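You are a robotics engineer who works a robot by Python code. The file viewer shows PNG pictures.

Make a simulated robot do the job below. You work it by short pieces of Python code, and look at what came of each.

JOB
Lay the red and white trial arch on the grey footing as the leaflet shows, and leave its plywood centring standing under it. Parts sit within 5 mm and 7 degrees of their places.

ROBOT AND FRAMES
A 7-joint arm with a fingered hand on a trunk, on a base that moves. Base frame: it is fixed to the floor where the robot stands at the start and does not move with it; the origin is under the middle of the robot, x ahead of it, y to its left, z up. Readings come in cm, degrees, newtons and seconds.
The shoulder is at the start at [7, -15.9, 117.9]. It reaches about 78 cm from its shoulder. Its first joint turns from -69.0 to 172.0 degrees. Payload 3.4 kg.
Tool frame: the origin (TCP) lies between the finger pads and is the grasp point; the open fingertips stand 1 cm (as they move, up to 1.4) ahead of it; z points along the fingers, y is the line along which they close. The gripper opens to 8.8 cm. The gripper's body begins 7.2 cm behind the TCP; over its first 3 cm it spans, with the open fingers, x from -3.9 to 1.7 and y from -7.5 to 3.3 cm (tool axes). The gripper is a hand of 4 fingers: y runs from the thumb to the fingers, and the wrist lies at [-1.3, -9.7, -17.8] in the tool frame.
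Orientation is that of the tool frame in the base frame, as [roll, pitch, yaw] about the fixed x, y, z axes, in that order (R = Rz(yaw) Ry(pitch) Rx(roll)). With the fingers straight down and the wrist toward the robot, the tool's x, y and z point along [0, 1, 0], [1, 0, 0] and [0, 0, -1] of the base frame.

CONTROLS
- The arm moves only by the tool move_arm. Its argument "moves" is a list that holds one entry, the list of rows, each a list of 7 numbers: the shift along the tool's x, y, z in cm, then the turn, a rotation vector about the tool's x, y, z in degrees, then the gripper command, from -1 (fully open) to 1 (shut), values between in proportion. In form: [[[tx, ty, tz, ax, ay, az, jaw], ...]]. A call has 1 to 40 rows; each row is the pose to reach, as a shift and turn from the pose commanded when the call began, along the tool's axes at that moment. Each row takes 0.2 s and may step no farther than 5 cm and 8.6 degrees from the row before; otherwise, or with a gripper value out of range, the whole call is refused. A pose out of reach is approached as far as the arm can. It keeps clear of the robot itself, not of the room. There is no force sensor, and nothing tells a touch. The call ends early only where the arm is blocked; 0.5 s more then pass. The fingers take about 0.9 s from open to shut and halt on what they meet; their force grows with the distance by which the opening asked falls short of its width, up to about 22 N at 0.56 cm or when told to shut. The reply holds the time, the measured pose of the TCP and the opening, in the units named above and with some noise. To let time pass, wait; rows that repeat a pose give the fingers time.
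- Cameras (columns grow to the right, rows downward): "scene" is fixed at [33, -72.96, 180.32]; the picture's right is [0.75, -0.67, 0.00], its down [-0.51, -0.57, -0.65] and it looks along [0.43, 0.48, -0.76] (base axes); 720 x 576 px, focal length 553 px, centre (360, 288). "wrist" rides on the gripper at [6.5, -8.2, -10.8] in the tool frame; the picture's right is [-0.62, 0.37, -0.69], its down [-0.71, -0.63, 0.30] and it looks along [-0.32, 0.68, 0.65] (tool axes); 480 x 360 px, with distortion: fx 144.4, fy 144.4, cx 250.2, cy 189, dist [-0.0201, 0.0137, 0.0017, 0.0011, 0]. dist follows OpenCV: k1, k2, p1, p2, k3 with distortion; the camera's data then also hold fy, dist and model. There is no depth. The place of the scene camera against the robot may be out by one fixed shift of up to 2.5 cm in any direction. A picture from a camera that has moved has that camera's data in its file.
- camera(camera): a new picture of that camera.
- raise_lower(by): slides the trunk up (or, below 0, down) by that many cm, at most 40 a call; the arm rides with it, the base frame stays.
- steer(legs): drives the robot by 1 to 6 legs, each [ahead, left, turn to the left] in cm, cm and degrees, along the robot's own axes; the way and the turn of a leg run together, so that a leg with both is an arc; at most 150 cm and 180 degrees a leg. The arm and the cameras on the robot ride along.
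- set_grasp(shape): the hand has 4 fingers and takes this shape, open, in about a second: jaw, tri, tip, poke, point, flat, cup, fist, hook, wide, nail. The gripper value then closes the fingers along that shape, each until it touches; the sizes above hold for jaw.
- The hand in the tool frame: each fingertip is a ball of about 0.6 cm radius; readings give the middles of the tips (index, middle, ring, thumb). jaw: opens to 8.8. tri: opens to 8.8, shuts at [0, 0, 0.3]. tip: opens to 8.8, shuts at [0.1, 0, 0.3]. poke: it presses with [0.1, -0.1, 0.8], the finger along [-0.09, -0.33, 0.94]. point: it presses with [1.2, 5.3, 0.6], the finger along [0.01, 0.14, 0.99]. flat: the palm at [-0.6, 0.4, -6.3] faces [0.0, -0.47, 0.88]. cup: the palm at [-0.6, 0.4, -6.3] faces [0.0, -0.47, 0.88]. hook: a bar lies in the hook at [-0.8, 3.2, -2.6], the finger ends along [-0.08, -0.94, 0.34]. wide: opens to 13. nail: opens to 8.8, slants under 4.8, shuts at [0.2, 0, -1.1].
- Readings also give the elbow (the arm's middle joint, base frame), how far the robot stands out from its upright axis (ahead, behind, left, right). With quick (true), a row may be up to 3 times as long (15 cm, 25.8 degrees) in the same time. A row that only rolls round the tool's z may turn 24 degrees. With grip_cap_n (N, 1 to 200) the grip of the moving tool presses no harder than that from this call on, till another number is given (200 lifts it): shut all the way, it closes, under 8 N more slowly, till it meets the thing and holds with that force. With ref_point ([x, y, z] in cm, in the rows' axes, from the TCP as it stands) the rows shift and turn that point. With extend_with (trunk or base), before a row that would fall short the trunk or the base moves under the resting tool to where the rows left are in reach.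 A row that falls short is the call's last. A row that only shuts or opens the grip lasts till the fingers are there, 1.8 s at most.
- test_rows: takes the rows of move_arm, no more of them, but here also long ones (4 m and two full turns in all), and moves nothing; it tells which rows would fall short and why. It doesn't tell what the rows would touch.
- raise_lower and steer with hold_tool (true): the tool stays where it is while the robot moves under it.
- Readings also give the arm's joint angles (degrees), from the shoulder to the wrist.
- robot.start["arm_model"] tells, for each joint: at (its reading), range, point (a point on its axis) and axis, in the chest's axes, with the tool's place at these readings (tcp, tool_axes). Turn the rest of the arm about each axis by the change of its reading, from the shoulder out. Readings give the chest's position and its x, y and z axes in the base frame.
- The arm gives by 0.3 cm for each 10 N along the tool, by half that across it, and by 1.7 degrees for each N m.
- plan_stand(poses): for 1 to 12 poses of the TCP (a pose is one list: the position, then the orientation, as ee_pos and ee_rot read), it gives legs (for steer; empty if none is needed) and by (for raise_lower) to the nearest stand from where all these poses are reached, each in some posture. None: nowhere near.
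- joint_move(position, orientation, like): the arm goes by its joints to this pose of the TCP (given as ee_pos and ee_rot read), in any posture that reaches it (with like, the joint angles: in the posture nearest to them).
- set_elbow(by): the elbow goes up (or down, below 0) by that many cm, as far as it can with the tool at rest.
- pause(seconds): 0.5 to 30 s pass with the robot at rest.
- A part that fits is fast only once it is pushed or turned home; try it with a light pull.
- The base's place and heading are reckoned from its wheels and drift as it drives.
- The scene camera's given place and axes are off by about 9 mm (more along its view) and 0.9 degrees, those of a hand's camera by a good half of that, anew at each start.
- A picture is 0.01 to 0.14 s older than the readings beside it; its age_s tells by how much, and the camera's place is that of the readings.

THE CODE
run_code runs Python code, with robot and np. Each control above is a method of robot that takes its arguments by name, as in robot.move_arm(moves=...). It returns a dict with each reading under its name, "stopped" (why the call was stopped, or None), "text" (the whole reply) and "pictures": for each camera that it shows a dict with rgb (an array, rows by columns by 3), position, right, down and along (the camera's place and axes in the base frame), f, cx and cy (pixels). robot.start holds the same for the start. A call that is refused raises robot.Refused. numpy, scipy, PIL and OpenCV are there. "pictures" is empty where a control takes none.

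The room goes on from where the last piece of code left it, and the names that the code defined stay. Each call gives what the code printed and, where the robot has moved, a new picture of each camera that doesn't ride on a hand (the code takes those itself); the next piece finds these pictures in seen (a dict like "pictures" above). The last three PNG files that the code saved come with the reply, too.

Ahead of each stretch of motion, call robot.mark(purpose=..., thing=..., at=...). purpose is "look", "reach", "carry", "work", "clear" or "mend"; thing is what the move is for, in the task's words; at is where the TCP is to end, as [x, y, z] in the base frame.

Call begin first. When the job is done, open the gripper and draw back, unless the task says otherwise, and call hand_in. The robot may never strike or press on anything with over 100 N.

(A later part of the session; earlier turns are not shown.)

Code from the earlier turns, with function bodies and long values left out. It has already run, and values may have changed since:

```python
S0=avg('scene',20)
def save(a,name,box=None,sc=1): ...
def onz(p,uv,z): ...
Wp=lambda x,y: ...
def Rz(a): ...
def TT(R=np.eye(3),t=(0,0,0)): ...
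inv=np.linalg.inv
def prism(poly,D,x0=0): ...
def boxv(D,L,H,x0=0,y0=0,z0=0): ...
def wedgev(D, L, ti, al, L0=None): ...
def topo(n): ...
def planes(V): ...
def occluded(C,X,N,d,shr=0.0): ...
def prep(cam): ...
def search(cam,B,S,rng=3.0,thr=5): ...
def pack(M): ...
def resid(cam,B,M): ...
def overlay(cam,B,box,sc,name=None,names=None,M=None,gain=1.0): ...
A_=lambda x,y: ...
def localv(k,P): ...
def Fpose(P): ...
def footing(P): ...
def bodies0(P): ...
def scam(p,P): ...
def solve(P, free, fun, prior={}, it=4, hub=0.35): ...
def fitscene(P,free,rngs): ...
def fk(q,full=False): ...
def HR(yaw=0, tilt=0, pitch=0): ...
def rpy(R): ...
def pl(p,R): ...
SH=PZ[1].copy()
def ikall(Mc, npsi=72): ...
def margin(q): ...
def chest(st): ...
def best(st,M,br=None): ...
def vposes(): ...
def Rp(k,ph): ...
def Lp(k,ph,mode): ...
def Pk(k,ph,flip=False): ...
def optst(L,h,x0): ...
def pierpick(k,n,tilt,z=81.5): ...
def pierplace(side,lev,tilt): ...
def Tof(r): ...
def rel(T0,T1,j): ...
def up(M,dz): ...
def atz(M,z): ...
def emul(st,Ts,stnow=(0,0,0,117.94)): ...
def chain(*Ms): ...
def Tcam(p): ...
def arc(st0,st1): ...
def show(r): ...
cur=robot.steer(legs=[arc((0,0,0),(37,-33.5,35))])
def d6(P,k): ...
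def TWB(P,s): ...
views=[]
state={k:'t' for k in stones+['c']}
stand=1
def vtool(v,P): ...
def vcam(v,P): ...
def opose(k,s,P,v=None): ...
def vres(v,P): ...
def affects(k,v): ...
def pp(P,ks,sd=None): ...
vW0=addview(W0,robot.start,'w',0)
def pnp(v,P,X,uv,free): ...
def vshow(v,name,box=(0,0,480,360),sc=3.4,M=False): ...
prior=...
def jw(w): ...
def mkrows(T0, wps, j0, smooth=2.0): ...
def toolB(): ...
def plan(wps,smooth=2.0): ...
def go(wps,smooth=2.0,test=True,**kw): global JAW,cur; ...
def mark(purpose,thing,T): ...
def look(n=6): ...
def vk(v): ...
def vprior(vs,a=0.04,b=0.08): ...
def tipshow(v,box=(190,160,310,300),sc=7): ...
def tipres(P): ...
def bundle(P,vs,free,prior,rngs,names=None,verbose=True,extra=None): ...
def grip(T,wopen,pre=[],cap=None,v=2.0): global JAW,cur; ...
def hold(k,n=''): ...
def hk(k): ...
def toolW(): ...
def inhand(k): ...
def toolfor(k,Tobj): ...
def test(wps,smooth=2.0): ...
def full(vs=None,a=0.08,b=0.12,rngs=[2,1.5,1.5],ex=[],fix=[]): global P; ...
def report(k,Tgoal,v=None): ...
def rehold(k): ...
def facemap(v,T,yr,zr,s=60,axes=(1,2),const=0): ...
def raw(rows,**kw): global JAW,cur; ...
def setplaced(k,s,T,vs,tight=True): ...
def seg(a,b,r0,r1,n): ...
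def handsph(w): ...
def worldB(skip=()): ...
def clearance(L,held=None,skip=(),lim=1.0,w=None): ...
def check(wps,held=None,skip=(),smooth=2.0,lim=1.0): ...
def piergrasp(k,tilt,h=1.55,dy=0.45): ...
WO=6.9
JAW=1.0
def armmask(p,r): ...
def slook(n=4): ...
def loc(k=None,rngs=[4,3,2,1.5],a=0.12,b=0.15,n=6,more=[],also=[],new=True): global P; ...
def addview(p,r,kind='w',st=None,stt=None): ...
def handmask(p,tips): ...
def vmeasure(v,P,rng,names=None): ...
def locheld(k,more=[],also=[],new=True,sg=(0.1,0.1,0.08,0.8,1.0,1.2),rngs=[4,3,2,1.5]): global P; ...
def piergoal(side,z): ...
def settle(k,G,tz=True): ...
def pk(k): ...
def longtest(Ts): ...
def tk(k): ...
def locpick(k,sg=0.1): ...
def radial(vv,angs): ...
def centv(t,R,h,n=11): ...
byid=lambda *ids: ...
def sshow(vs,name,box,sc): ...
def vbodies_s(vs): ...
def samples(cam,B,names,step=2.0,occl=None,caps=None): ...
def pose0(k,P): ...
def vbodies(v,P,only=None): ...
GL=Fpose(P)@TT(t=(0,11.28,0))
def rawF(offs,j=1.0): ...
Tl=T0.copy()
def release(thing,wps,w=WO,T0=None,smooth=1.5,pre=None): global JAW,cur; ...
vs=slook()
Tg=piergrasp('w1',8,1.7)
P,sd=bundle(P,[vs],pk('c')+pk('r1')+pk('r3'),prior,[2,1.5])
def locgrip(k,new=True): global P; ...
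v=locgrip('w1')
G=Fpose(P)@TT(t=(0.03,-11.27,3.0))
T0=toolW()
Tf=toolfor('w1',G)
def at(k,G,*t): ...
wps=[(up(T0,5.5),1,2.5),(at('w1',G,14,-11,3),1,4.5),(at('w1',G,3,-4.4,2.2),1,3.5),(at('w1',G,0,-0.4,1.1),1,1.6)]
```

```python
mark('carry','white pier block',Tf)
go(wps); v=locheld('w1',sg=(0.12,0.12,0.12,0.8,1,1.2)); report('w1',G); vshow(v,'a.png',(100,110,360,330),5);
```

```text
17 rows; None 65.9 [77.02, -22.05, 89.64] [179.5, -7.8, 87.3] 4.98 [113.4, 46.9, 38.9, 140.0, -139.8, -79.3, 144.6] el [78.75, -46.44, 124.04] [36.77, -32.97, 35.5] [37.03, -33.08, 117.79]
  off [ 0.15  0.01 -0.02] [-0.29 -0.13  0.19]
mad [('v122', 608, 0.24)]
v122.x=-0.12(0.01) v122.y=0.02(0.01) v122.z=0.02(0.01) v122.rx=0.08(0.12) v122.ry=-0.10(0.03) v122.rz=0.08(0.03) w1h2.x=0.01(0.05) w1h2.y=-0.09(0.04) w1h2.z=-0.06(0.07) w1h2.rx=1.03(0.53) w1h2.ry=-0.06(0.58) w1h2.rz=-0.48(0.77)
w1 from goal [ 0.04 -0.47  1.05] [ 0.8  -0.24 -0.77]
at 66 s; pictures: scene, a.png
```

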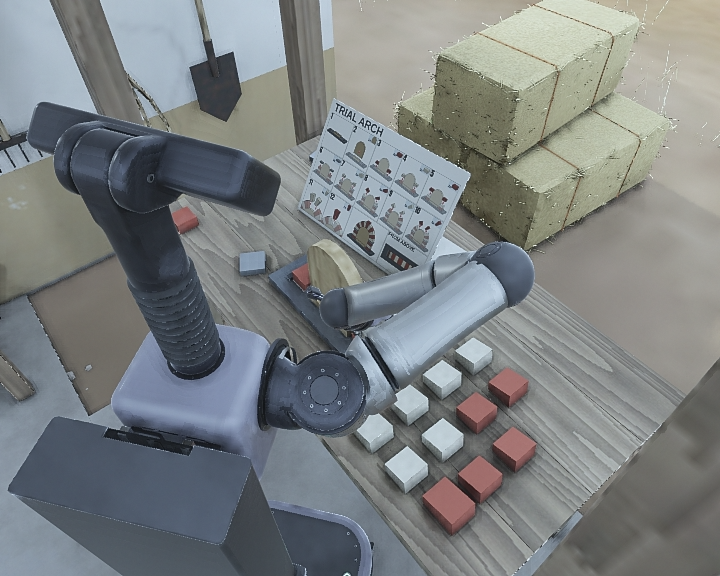

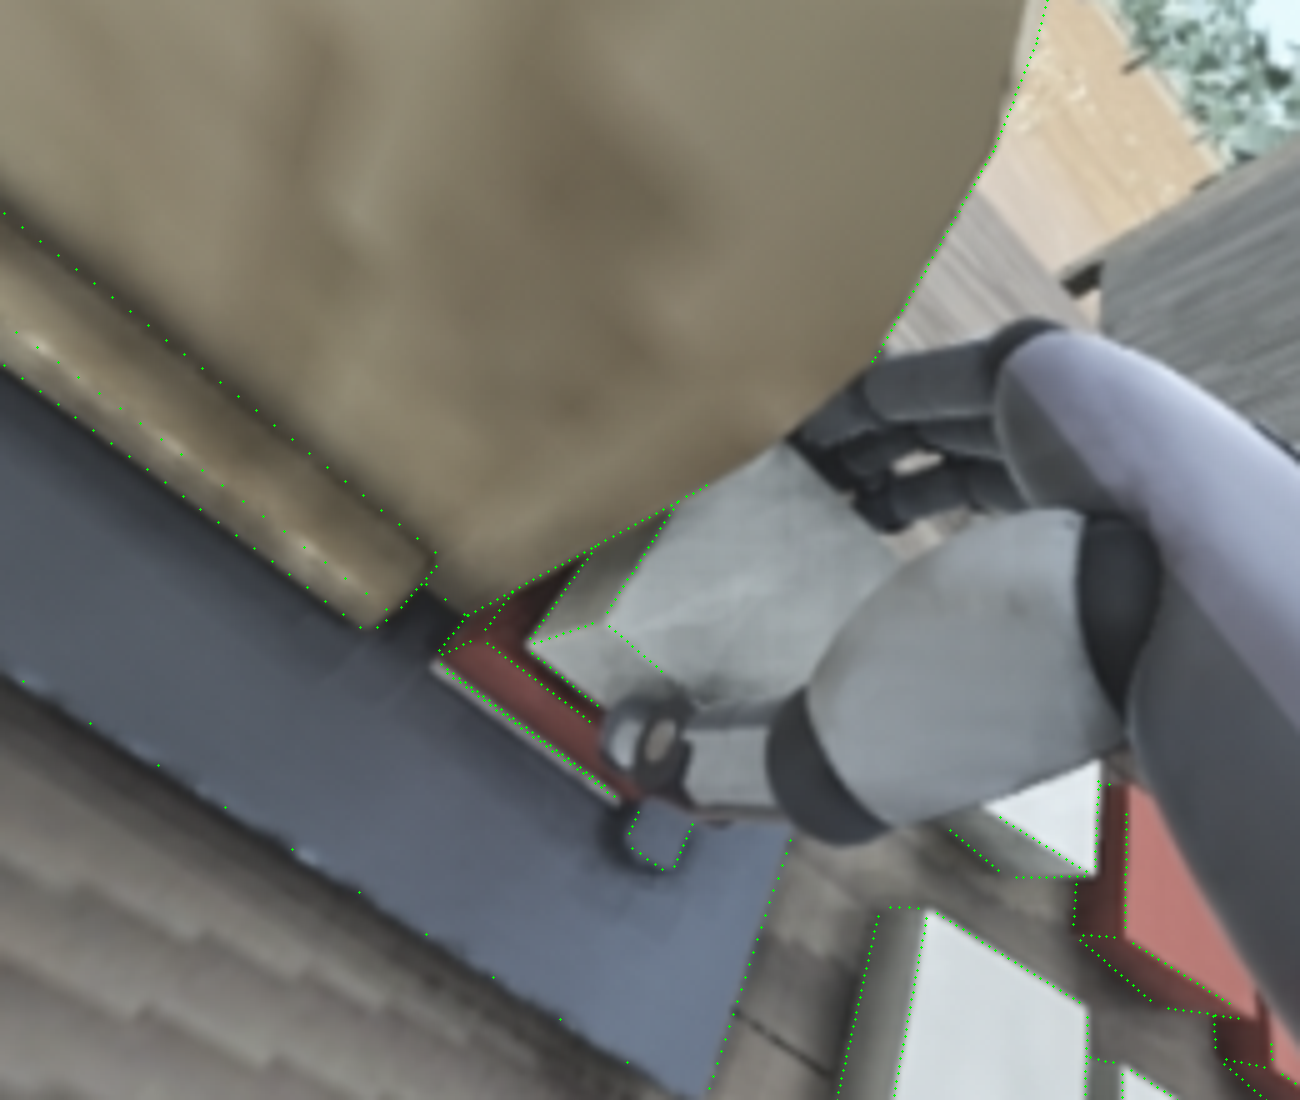

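```python
G=Fpose(P)@TT(t=(0.0,-11.27,3.0))
go([(at('w1',G,0,0,0.5),1,0.4),(at('w1',G,0,0,-0.05),1,0.35)],smooth=1.0)
v=locheld('w1'); report('w1',G); vshow(v,'a.png',(100,110,360,330),5)
cS=scam(S0,P); c3=onz(cS,[(309.4,156.4),(315.5,151),(314,158.7)],81.65); print(c3,[np.degrees(np.arctan2(*(c3[i]-c3[0])[[1,0]])) for i in(1,2)])
for k in('w2','r4','r2','g1'): print(k,P[k+'.x'],P[k+'.y'],P[k+'.a'])
```

```text
5 rows; None 67.1 [76.94, -21.58, 88.71] [179.9, -7.8, 88.1] 4.98 [111.6, 45.2, 39.0, 138.3, -140.5, -78.2, 144.8] el [78.99, -45.71, 123.65] [36.77, -32.97, 35.5] [37.0, -33.09, 117.8]
  off [ 0.09 -0.08 -0.18] [ 0.11  0.71 -0.12]
mad [('v123', 541, 0.22)]
v123.x=-0.06(0.01) v123.y=0.05(0.01) v123.z=0.02(0.01) v123.rx=0.08(0.12) v123.ry=-0.15(0.03) v123.rz=0.04(0.03) w1h3.x=0.02(0.05) w1h3.y=-0.02(0.05) w1h3.z=0.00(0.06) w1h3.rx=-0.35(0.58) w1h3.ry=-0.10(0.63) w1h3.rz=-0.06(0.80)
w1 from goal [-0.02  0.01  0.11] [0.21 0.1  0.04]
[[108.93  36.97  81.65]
 [111.85  37.79  81.65]
 [109.22  35.21  81.65]] [np.float64(15.632782485834628), np.float64(-80.66163022282134)]
w2 91.39701063155773 35.60511929426955 -42.26917261986763
r4 68.25855808040967 38.25765274649593 -2.049630838797925
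r2 63.61249785822592 -29.36299885847501 5.655230838224653
g1 73.0232745725879 13.783786692320525 -33.667990905032944
at 67 s; pictures: scene, a.png
```

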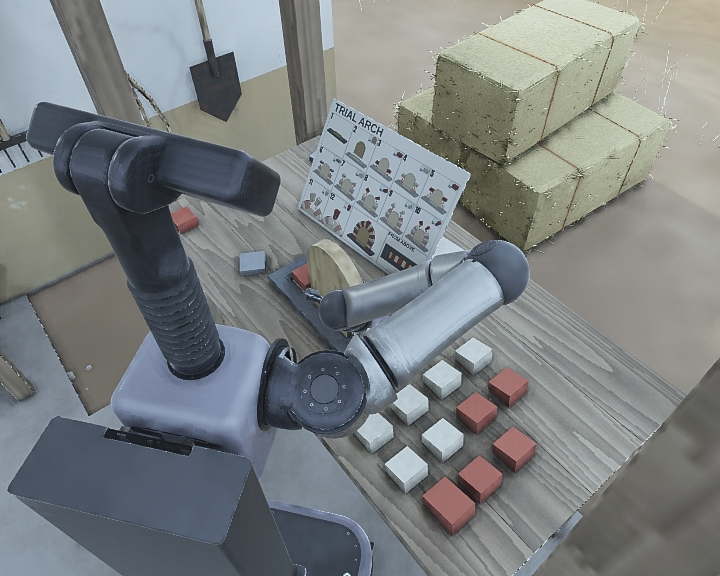

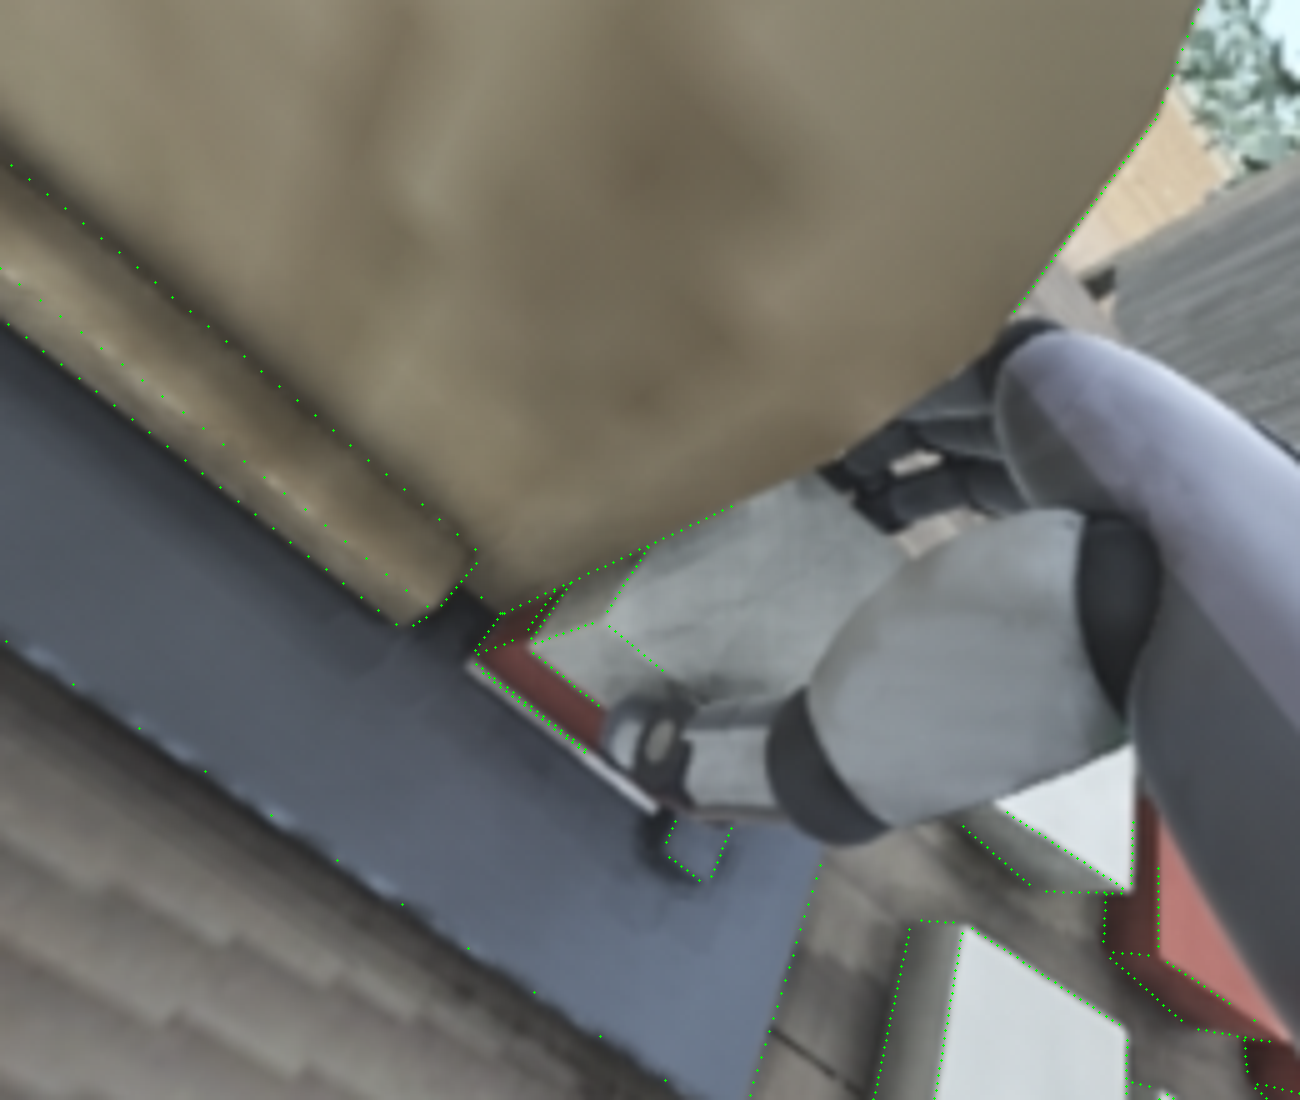

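```python
settle('w1',G); GW1=G
P.update({'g2.x':112.5,'g2.y':34.7,'g2.a':12.0})
F=Fpose(P); fa=P['F.a']
def pg(k,n,tilt,h=1.6): return pose0(k,P)@TT(Rz(90*n))@TT(HR(0,tilt),(0,0.45,h))
def pq(side,z,tilt,h=1.6): return F@TT(t=(0,side*11.3,z))@TT(HR(0,tilt),(0,0.45,h))
def evalst(st):
    d={}
    for k,tl in(('w2',-12),('r4',-12),('r2',8),('g1',4),('g2',-6)):
        m=[min(best(st,pg(k,n,tl))[0],best(st,up(pg(k,n,tl),5))[0]) for n in(-1,0,1)]; d[k]=(int(max(m)),int(np.argmax(m))-1)
    for nm,M in(('L1',pq(1,3,-12)),('L3',pq(1,10,-6)),('R2',pq(-1,6,8)),('R3',pq(-1,10,4))): d[nm]=(int(best(st,M)[0]),0)
    return d
res=[]
for h in(35,50,65,80):
  for sx in(50,52,54):
    for sy in(10,14,18,22,26):
      for z in(108,112,116):
        o=Rz(h)@(SH-[0.3,0,0]); st=(sx-o[0],sy-o[1],h,z); d=evalst(st); res.append((min(x[0] for x in d.values()),np.round(st,1),(sx,sy),d))
res.sort(key=lambda r:-r[0])
for r in res[:14]: print(r)
```

```text
(18, array([ 35.2,  34.9,  35. , 116. ]), (50, 26), {'w2': (47, 0), 'r4': (22, -1), 'r2': (46, -1), 'g1': (18, 1), 'g2': (23, 0), 'L1': (21, 0), 'L3': (20, 0), 'R2': (24, 0), 'R3': (34, 0)})
(18, array([ 33.3,  30.8,  50. , 116. ]), (50, 26), {'w2': (43, 0), 'r4': (22, -1), 'r2': (48, -1), 'g1': (18, 1), 'g2': (23, 0), 'L1': (21, 0), 'L3': (20, 0), 'R2': (24, 0), 'R3': (34, 0)})
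(18, array([ 32.7,  26.3,  65. , 116. ]), (50, 26), {'w2': (44, 0), 'r4': (22, -1), 'r2': (37, -1), 'g1': (18, 1), 'g2': (23, 0), 'L1': (21, 0), 'L3': (20, 0), 'R2': (24, 0), 'R3': (33, 0)})
(15, array([ 35.2,  34.9,  35. , 112. ]), (50, 26), {'w2': (42, 0), 'r4': (19, -1), 'r2': (47, -1), 'g1': (15, 1), 'g2': (30, 0), 'L1': (18, 0), 'L3': (19, 0), 'R2': (28, 0), 'R3': (36, 0)})
(15, array([ 37.2,  34.9,  35. , 116. ]), (52, 26), {'w2': (42, 0), 'r4': (19, -1), 'r2': (49, -1), 'g1': (15, 1), 'g2': (35, 0), 'L1': (19, 0), 'L3': (17, 0), 'R2': (28, 0), 'R3': (38, 0)})
(15, array([ 33.3,  30.8,  50. , 112. ]), (50, 26), {'w2': (37, 0), 'r4': (19, -1), 'r2': (48, -1), 'g1': (15, 1), 'g2': (30, 0), 'L1': (18, 0), 'L3': (19, 0), 'R2': (28, 0), 'R3': (36, 0)})
(15, array([ 35.3,  30.8,  50. , 116. ]), (52, 26), {'w2': (42, 0), 'r4': (19, -1), 'r2': (49, -1), 'g1': (15, 1), 'g2': (35, 0), 'L1': (19, 0), 'L3': (17, 0), 'R2': (28, 0), 'R3': (38, 0)})
(15, array([ 32.7,  26.3,  65. , 112. ]), (50, 26), {'w2': (39, 0), 'r4': (19, -1), 'r2': (40, -1), 'g1': (15, 1), 'g2': (30, 0), 'L1': (18, 0), 'L3': (19, 0), 'R2': (28, 0), 'R3': (31, 0)})
(15, array([ 34.7,  26.3,  65. , 116. ]), (52, 26), {'w2': (42, 0), 'r4': (19, -1), 'r2': (35, -1), 'g1': (15, 1), 'g2': (35, 0), 'L1': (19, 0), 'L3': (17, 0), 'R2': (28, 0), 'R3': (32, 0)})
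(15, array([ 33.2,  21.8,  80. , 112. ]), (50, 26), {'w2': (43, 0), 'r4': (19, -1), 'r2': (26, -1), 'g1': (15, 1), 'g2': (30, 0), 'L1': (18, 0), 'L3': (19, 0), 'R2': (18, 0), 'R3': (22, 0)})
(15, array([ 33.2,  21.8,  80. , 116. ]), (50, 26), {'w2': (47, 0), 'r4': (22, -1), 'r2': (23, -1), 'g1': (18, 1), 'g2': (23, 0), 'L1': (21, 0), 'L3': (20, 0), 'R2': (15, 0), 'R3': (22, 0)})
(15, array([ 35.2,  21.8,  80. , 116. ]), (52, 26), {'w2': (42, 0), 'r4': (19, -1), 'r2': (23, -1), 'g1': (15, 1), 'g2': (35, 0), 'L1': (19, 0), 'L3': (17, 0), 'R2': (16, 0), 'R3': (22, 0)})
(13, array([ 35.2,  30.9,  35. , 116. ]), (50, 22), {'w2': (46, 0), 'r4': (29, -1), 'r2': (54, -1), 'g1': (13, -1), 'g2': (17, 0), 'L1': (15, 0), 'L3': (13, 0), 'R2': (41, 0), 'R3': (35, 0)})
(13, array([ 35.2,  34.9,  35. , 108. ]), (50, 26), {'w2': (36, 0), 'r4': (17, -1), 'r2': (48, -1), 'g1': (13, 1), 'g2': (35, 0), 'L1': (17, 0), 'L3': (20, 0), 'R2': (29, 0), 'R3': (35, 0)})
at 67 s; pictures: none, as the robot has not moved
```

```python
save((S0['rgb']-20)*1.5,'a.png',(120,170,290,400),7)
zf=P['o.z']
print(onz(cS,[(226,385),(243,379),(208,371),(218,366)],zf))
print(onz(vcam(vW0,P),[Wp(140,310),Wp(183,305),Wp(100,275),Wp(45,250),Wp(555,690),Wp(585,728),Wp(572,712)],zf))
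print(onz(cS,[(145,213),(171,204),(428,575),(683,396)],80))
```

```text
[[63.78 42.39 -2.15]
 [69.98 40.24 -2.15]
 [62.02 52.28 -2.15]
 [66.08 51.61 -2.15]]
[[ 64.85  41.25  -2.15]
 [ 70.64  41.25  -2.15]
 [ 65.46  47.49  -2.15]
 [ 63.28  51.63  -2.15]
 [ 57.89 -66.14  -2.15]
 [ 55.24 -79.12  -2.15]
 [ 56.31 -73.51  -2.15]]
[[ 62.55  49.49  80.  ]
 [ 69.52  47.95  80.  ]
 [ 54.81 -62.23  80.  ]
 [115.77 -73.59  80.  ]]
at 67 s; pictures: a.png
```

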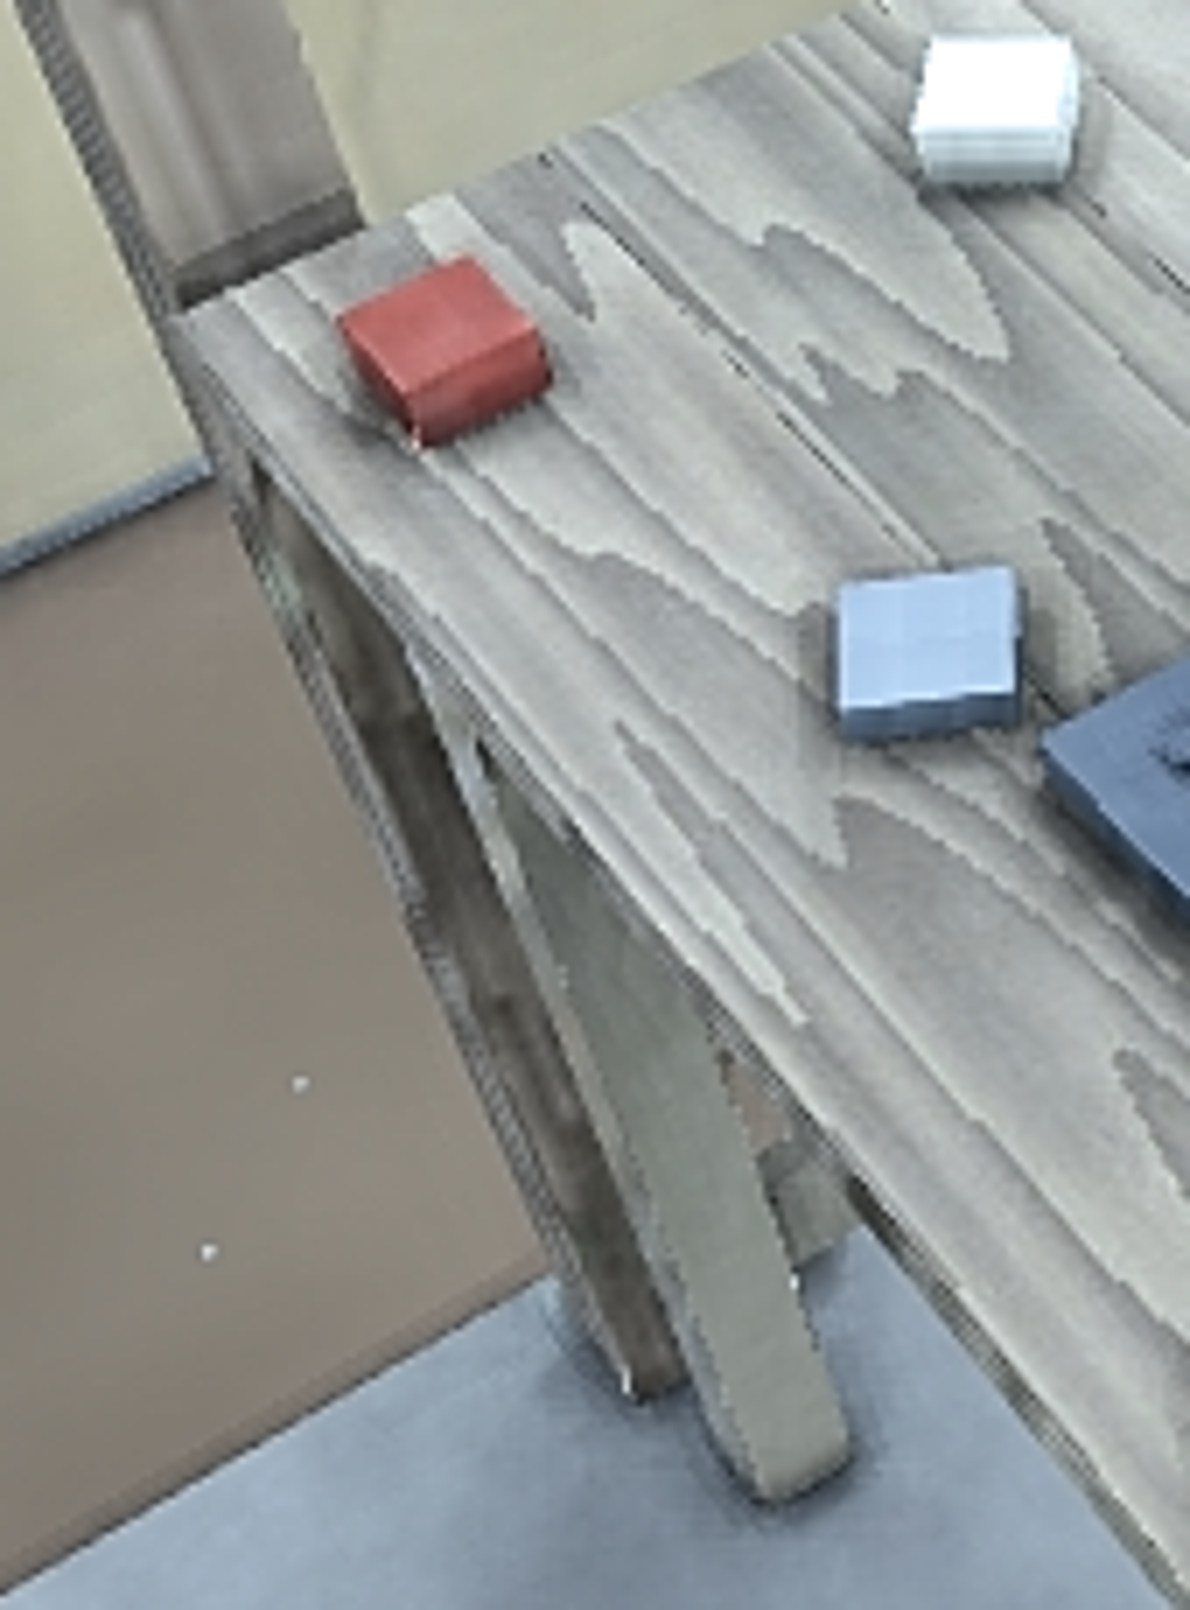

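```python
def standW():
    x,y,h=cur['robot x, y, heading']; T=TWB(P,stand)@TT(Rz(h),(x,y,0)); return np.array([T[0,3],T[1,3],np.degrees(np.arctan2(T[1,0],T[0,0])),cur['chest position'][2]+P['o.z']])
def emul(st,Ts,pre=[]):
    X=chest(standW())@inv(chest(st)); T0=toolW()
    try: return robot.test_rows(moves=[[rel(T0,T,-1) for T in pre]+[rel(T0,X@T,-1) for T in Ts]])['text'].split('\n')[0][:170]
    except robot.Refused as e: return 'REFUSED '+str(e)
print(standW()); T0=toolW()
def hp(x,y,z,yaw=0,tl=0): return TT(HR(yaw,tl),(x,y,z))
pre=[up(T0,4)@TT(t=(-1,3,0))]
for st in[(33,20,70,115.7),(33,22,65,115.7),(32,18,60,115.7),(28,16,35,115.7),(26,14,50,115.7)]:
    print(st)
    w2=pg('w2',0,-12); L1_=pq(1,3,-12); r4=pg('r4',0,8); R2=pq(-1,6,8); r2=pg('r2',0,-10); L2=pq(1,6,-10); L3=pq(1,9,-4); R3=pq(-1,9,4)
    s0=[hp(90,33,100,-10),up(w2,4),w2]
    print(' A',emul(st,s0+[up(L1_,3),L1_,up(L1_,5),hp(80,25,88),up(r4,4),r4,up(r4,4),hp(84,20,95),hp(82,-5,104),hp(80,-22,100),R2],pre))
    print(' B',emul(st,[hp(84,20,100),hp(80,-22,100),R2,up(R2,4),up(r2,4),r2,up(r2,5),hp(68,-5,89),L2,up(L2,4),up(pg('g1',1,-4),4),pg('g1',1,-4),up(pg('g1',1,-4),4),up(L3,2),L3],pre))
    print(' C',emul(st,[hp(84,20,100),L2,up(L2,4),up(pg('g1',0,-4),4),pg('g1',0,-4),up(L3,2),L3,hp(88,30,92),up(pg('g2',0,0),4),pg('g2',0,0)],pre))
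```

```text
[ 37.73 -34.3   35.78 115.65]
(33, 20, 70, 115.7)
 A would fall short: row 8, 9, 10, 11, 12 (row 8: joint 4 at its end (1 is at the shoulder); short by 15.0 cm and 7.0 degrees; another posture of the arm reaches the last po
 B would fall short: row 2, 3, 4, 5, 6, 7, 8, 9, 10, 11, 12, 13, 14, 15, 16 (row 2: joint 4 at its end (1 is at the shoulder); short by 36.0 cm and 30.0 degrees; another pos
 C would fall short: row 2, 3, 4, 5, 6, 7, 8, 9 (row 2: joint 4 at its end (1 is at the shoulder); short by 36.0 cm and 30.0 degrees; another posture of the arm reaches the 
(33, 22, 65, 115.7)
 A would fall short: row 8, 9, 10, 11, 12 (row 8: joint 4 at its end (1 is at the shoulder); short by 13.9 cm and 6.0 degrees; another posture of the arm reaches the last po
 B would fall short: row 2, 3, 4, 5, 6, 7, 8, 9, 10, 11, 12, 13, 14, 15, 16 (row 2: joint 4 at its end (1 is at the shoulder); short by 33.8 cm and 24.0 degrees; another pos
 C would fall short: row 2, 3, 4, 5, 6, 7, 8, 9 (row 2: joint 4 at its end (1 is at the shoulder); short by 33.8 cm and 24.0 degrees; another posture of the arm reaches the 
(32, 18, 60, 115.7)
 A would fall short: row 5, 7, 8, 9, 10, 11, 12, 13, 14, 15 (row 5: joint 2, 5 at its end (1 is at the shoulder); short by 0.5 cm and 1.0 degrees; another posture of the arm
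 B would fall short: row 2, 3, 4, 5, 6, 7, 8, 9, 10, 11, 12, 13, 14, 15, 16 (row 2: joint 4 at its end (1 is at the shoulder); short by 25.8 cm and 19.0 degrees; another pos
 C would fall short: row 2, 3, 4, 5, 6, 7, 8, 9, 11 (row 2: joint 4 at its end (1 is at the shoulder); short by 25.8 cm and 19.0 degrees; the last pose is in reach with the 
(28, 16, 35, 115.7)
 A would fall short: row 3, 4 (row 3: the arm is stretched; short by 1.1 cm and 3.0 degrees; another posture of the arm reaches the last pose; with extend_with the robot loo
 B would fall short: row 9, 10, 11, 12, 13, 14, 15, 16 (row 9: joint 2, 7 at its end (1 is at the shoulder); short by 18.0 cm and 8.0 degrees; another posture of the arm rea
 C would fall short: row 10, 11 (row 10: the arm is stretched; short by 9.3 cm and 4.0 degrees; no clear posture reaches the last pose from here; it does with the base 20.0 
(26, 14, 50, 115.7)
 A would fall short: row 4 (row 4: the arm is stretched; short by 3.0 cm and 0.0 degrees; another posture of the arm reaches the last pose; with extend_with the robot looks 
 B would fall short: row 4, 6, 7, 8, 9, 10, 11, 12, 13, 14, 15, 16 (row 4: joint 1, 2 at its end (1 is at the shoulder); short by 2.5 cm and 2.0 degrees; another posture of 
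 C would fall short: row 10, 11 (row 10: the arm is stretched; short by 8.7 cm and 4.0 degrees; no clear posture reaches the last pose from here; it does with the base 20.0
at 67 s; pictures: scene
```

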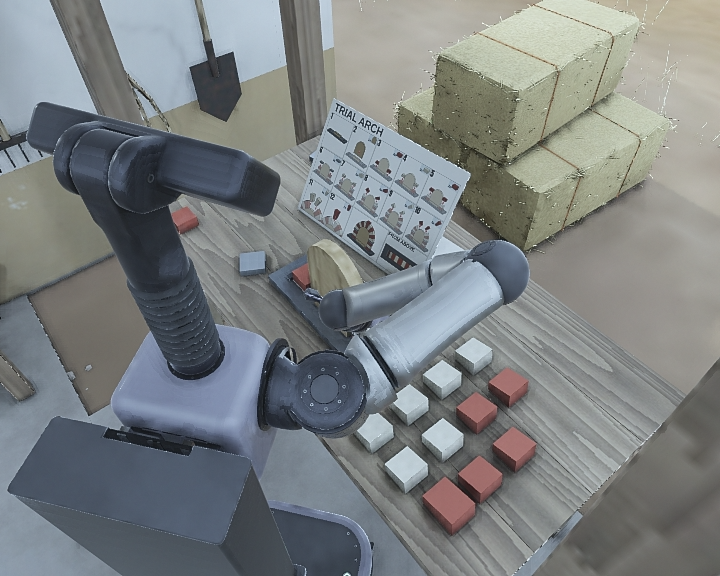

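```python
def sh(T,*d): T=T.copy(); T[:3,3]+=d; return T
pre=[sh(T0,0,-0.5,2.8),sh(T0,4,-4,4),hp(92,-33,97,5)]
for st in[(32,20,10,115.7),(31,17,20,115.7),(30,14,30,115.7),(28,18,20,115.7),(33,15,20,115.7),(28,12,35,115.7)]:
    print(st,(chest(st)@np.r_[SH,1])[:3])
    w2=pg('w2',1,-12); g1=pg('g1',0,-4)
    r4l=pg('r4',0,-4); r2r=pg('r2',0,8)
    s0=[hp(88,30,97,20),up(w2,4),w2]
    print(' A',emul(st,s0+[up(w2,4),up(L1_,3),L1_,up(L1_,4),up(r4,4),r4,up(r4,4),hp(80,10,97),hp(82,-8,104),hp(80,-23,100),R2],pre))
    print(' B',emul(st,[hp(88,20,97),hp(82,-8,104),hp(80,-23,100),R2,up(R2,4),hp(70,-25,92),up(r2,4),r2,up(r2,5),hp(68,-5,90),L2,up(L2,4),up(g1,4),g1,up(g1,6),up(L3,2),L3],pre))
```

```text
(32, 20, 10, 115.7) [ 41.67   5.62 115.67]
 A every row is in reach
 B would fall short: row 13 (row 13: joint 4 at its end (1 is at the shoulder); short by 2.6 cm and 1.0 degrees; another posture of the arm reaches the last pose; with exten
(31, 17, 20, 115.7) [ 43.02   4.52 115.67]
 A every row is in reach
 B would fall short: row 13, 14 (row 13: joint 4 at its end (1 is at the shoulder); short by 6.0 cm and 2.0 degrees; another posture of the arm reaches the last pose; with e
(30, 14, 30, 115.7) [ 44.01   3.8  115.67]
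 A every row is in reach
 B would fall short: row 13, 14, 15, 16, 17, 18, 19 (row 13: joint 2 at its end (1 is at the shoulder); short by 22.8 cm and 10.0 degrees; another posture of the arm reaches
(28, 18, 20, 115.7) [ 40.02   5.52 115.67]
 A every row is in reach
 B every row is in reach
(33, 15, 20, 115.7) [ 45.02   2.52 115.67]
 A every row is in reach
 B would fall short: row 13, 14, 15, 16, 17, 18, 19, 20 (row 13: joint 2, 4 at its end (1 is at the shoulder); short by 10.4 cm and 5.0 degrees; another posture of the arm r
(28, 12, 35, 115.7) [ 42.84   3.06 115.67]
 A every row is in reach
 B would fall short: row 13, 14, 15, 16, 17, 18, 19, 20 (row 13: joint 2, 7 at its end (1 is at the shoulder); short by 23.5 cm and 11.0 degrees; another posture of the arm
at 67 s; pictures: scene
```

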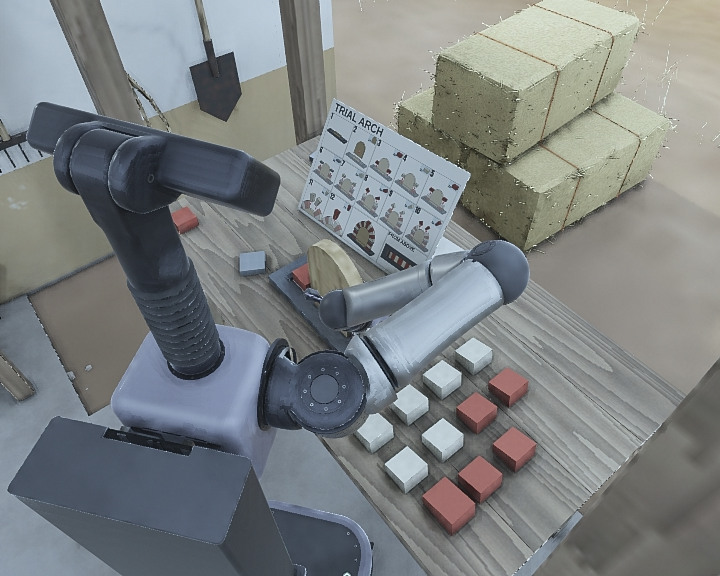

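```python
wps=[(sh(T0,0,-0.5,2.8),jw(WO),1.8),(sh(T0,3.5,-3,7),jw(WO),3),(hp(88,-27,104.5,15),jw(WO),4)]
JAW=jw(WO); check(wps,lim=1.2,smooth=1.5); JAW=1.0
release('white pier block',wps)
v=loc(more=pk('w1')); report('w1',GW1); vshow(v,'a.png')
```

```text
9 every row is in reach
   {('tip', 'r3'): (1.01, 0), ('tip', 'w1'): (0.51, 1), ('finger', 'w1'): (1.0, 0), ('thumb', 'w1'): (0.41, 0), ('finger', 'c'): (1.19, 0)}
clear {}
None 71.4 [86.95, -25.92, 106.35] [179.9, 0.4, 105.0] 6.99 [149.4, 68.9, 38.7, 129.4, -108.6, -73.5, 78.3] el [72.99, -58.24, 126.76] [36.77, -32.97, 35.5] [37.01, -33.13, 117.8]
mad [('v124', 581, 0.25)]
v124.x=0.01(0.04) v124.y=0.12(0.02) v124.z=0.03(0.04) v124.rx=0.15(0.06) v124.ry=-0.04(0.09) v124.rz=-0.09(0.04) w1p.x=0.03(0.02) w1p.y=-0.01(0.03) w1p.z=0.01(0.03) w1p.rx=-0.00(0.15) w1p.ry=0.01(0.15) w1p.rz=1.15(0.33)
w1 from goal [ 0.03 -0.01  0.01] [-0.    0.01  1.15]
at 71 s; pictures: scene, a.png
```

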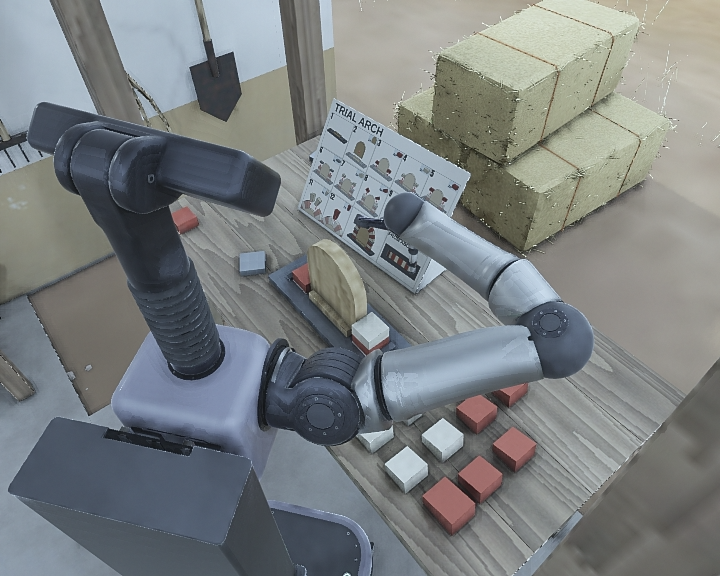

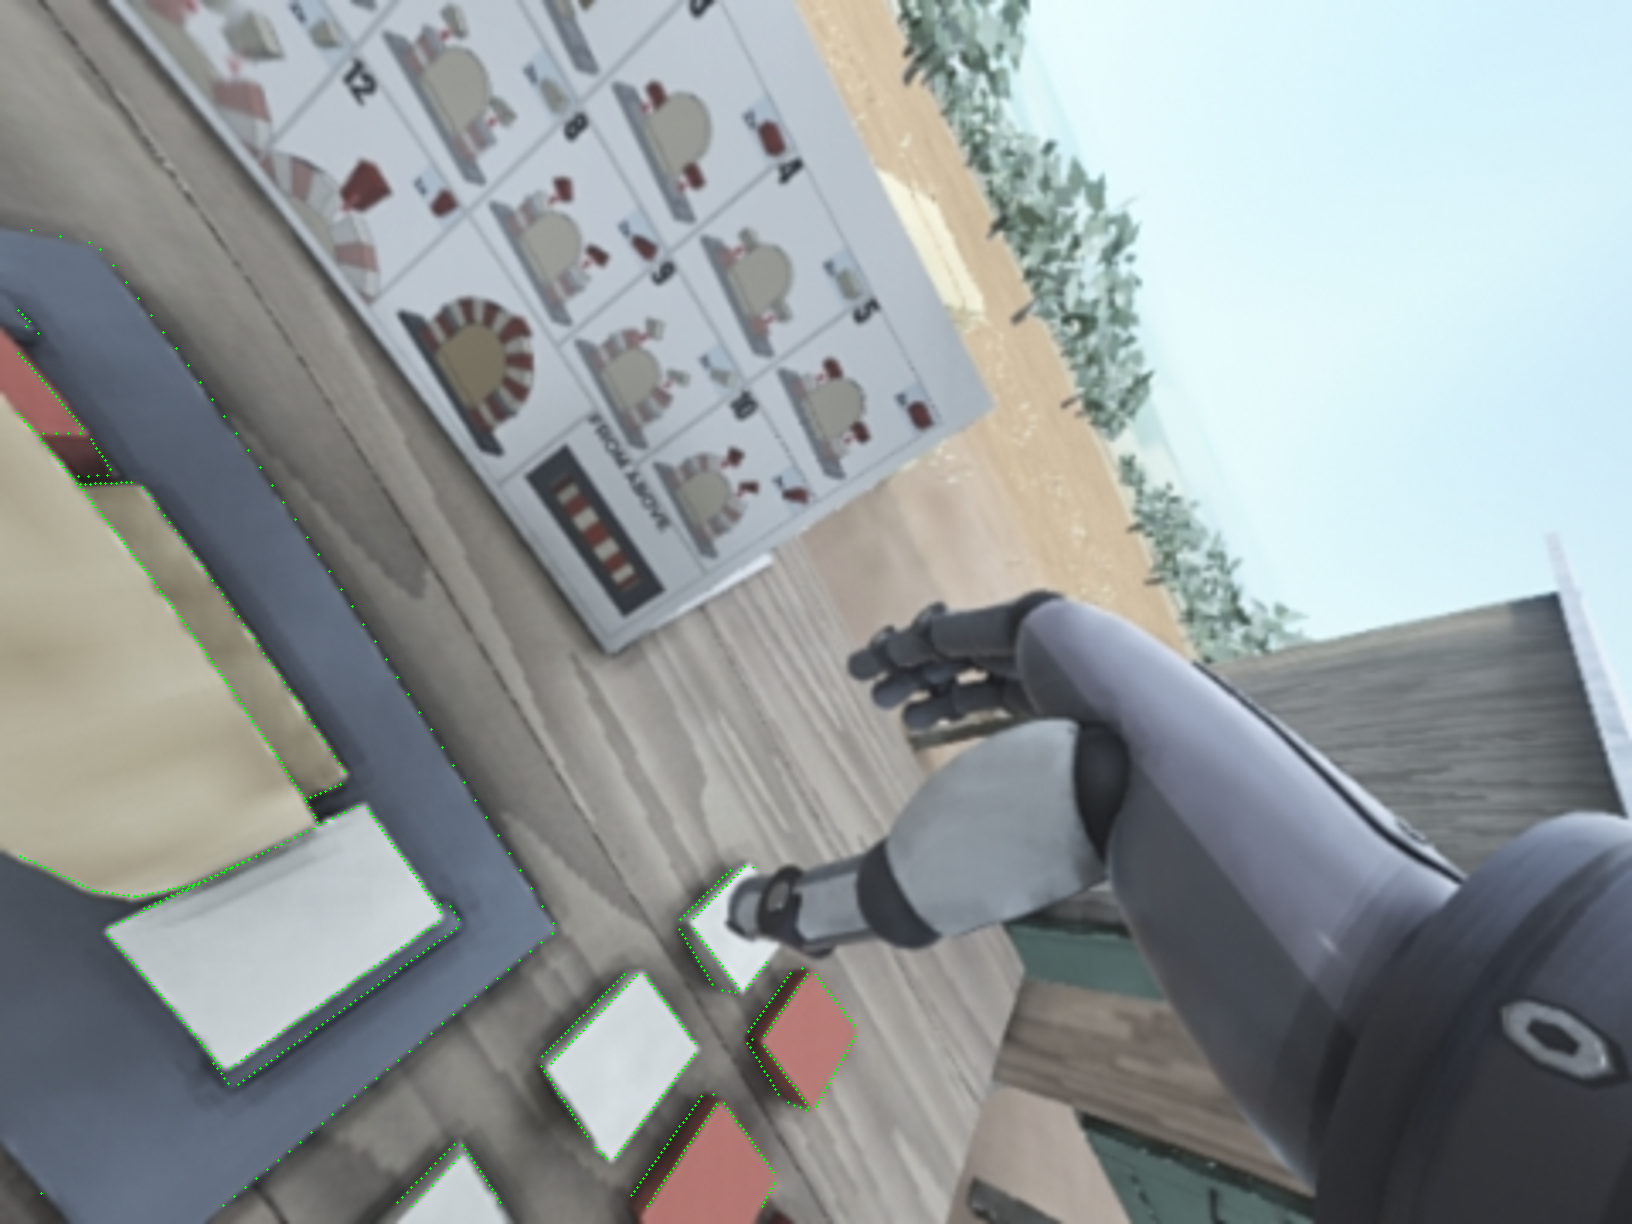

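```python
def drive(st,thing,purpose='reach',**kw):
    global cur,stand
    s0=standW(); Tn=chest((*st,s0[3]))@inv(chest(s0))@toolW(); mark(purpose,thing,Tn)
    cur=robot.steer(legs=[arc(s0,st)],**kw); show(cur)
    for e in 'xya': P['o%d.%s'%(stand+1,e)]=P['o%d.%s'%(stand,e)]
    stand+=1
    if cur['stopped']: print(cur['text'])
def relocate(names=None,rngs=[10,7,5,3,2,1.5]):
    global P
    v=look(); fr=['o%d.%s'%(stand,e) for e in 'xya']
    P,sd=bundle(P,[v],fr,{},rngs[:3],names=names,verbose=False)
    P,sd=bundle(P,[v],fr+vk(v),vprior([v],0.06,0.1),rngs[3:]); pp(P,fr+vk(v),sd); return v
drive((28,18,20),'white pier block')
v=relocate(); print(standW()); vshow(v,'a.png');
```

```text
None 74.9 [77.96, 10.93, 106.44] [179.9, 0.5, 89.0] 6.99 [149.5, 68.9, 38.7, 129.5, -108.7, -73.6, 78.3] el [55.68, -16.44, 126.95] [27.65, 17.97, 19.1] [27.98, 17.69, 117.88]
mad [('v125', 543, 0.2)]
o2.x=1.04(0.09) o2.y=0.02(0.07) o2.a=0.49(0.11) v125.x=0.00(0.06) v125.y=-0.00(0.06) v125.z=0.08(0.03) v125.rx=0.02(0.07) v125.ry=0.05(0.05) v125.rz=-0.00(0.10)
[ 28.37  17.54  19.59 115.73]
at 75 s; pictures: scene, a.png
```

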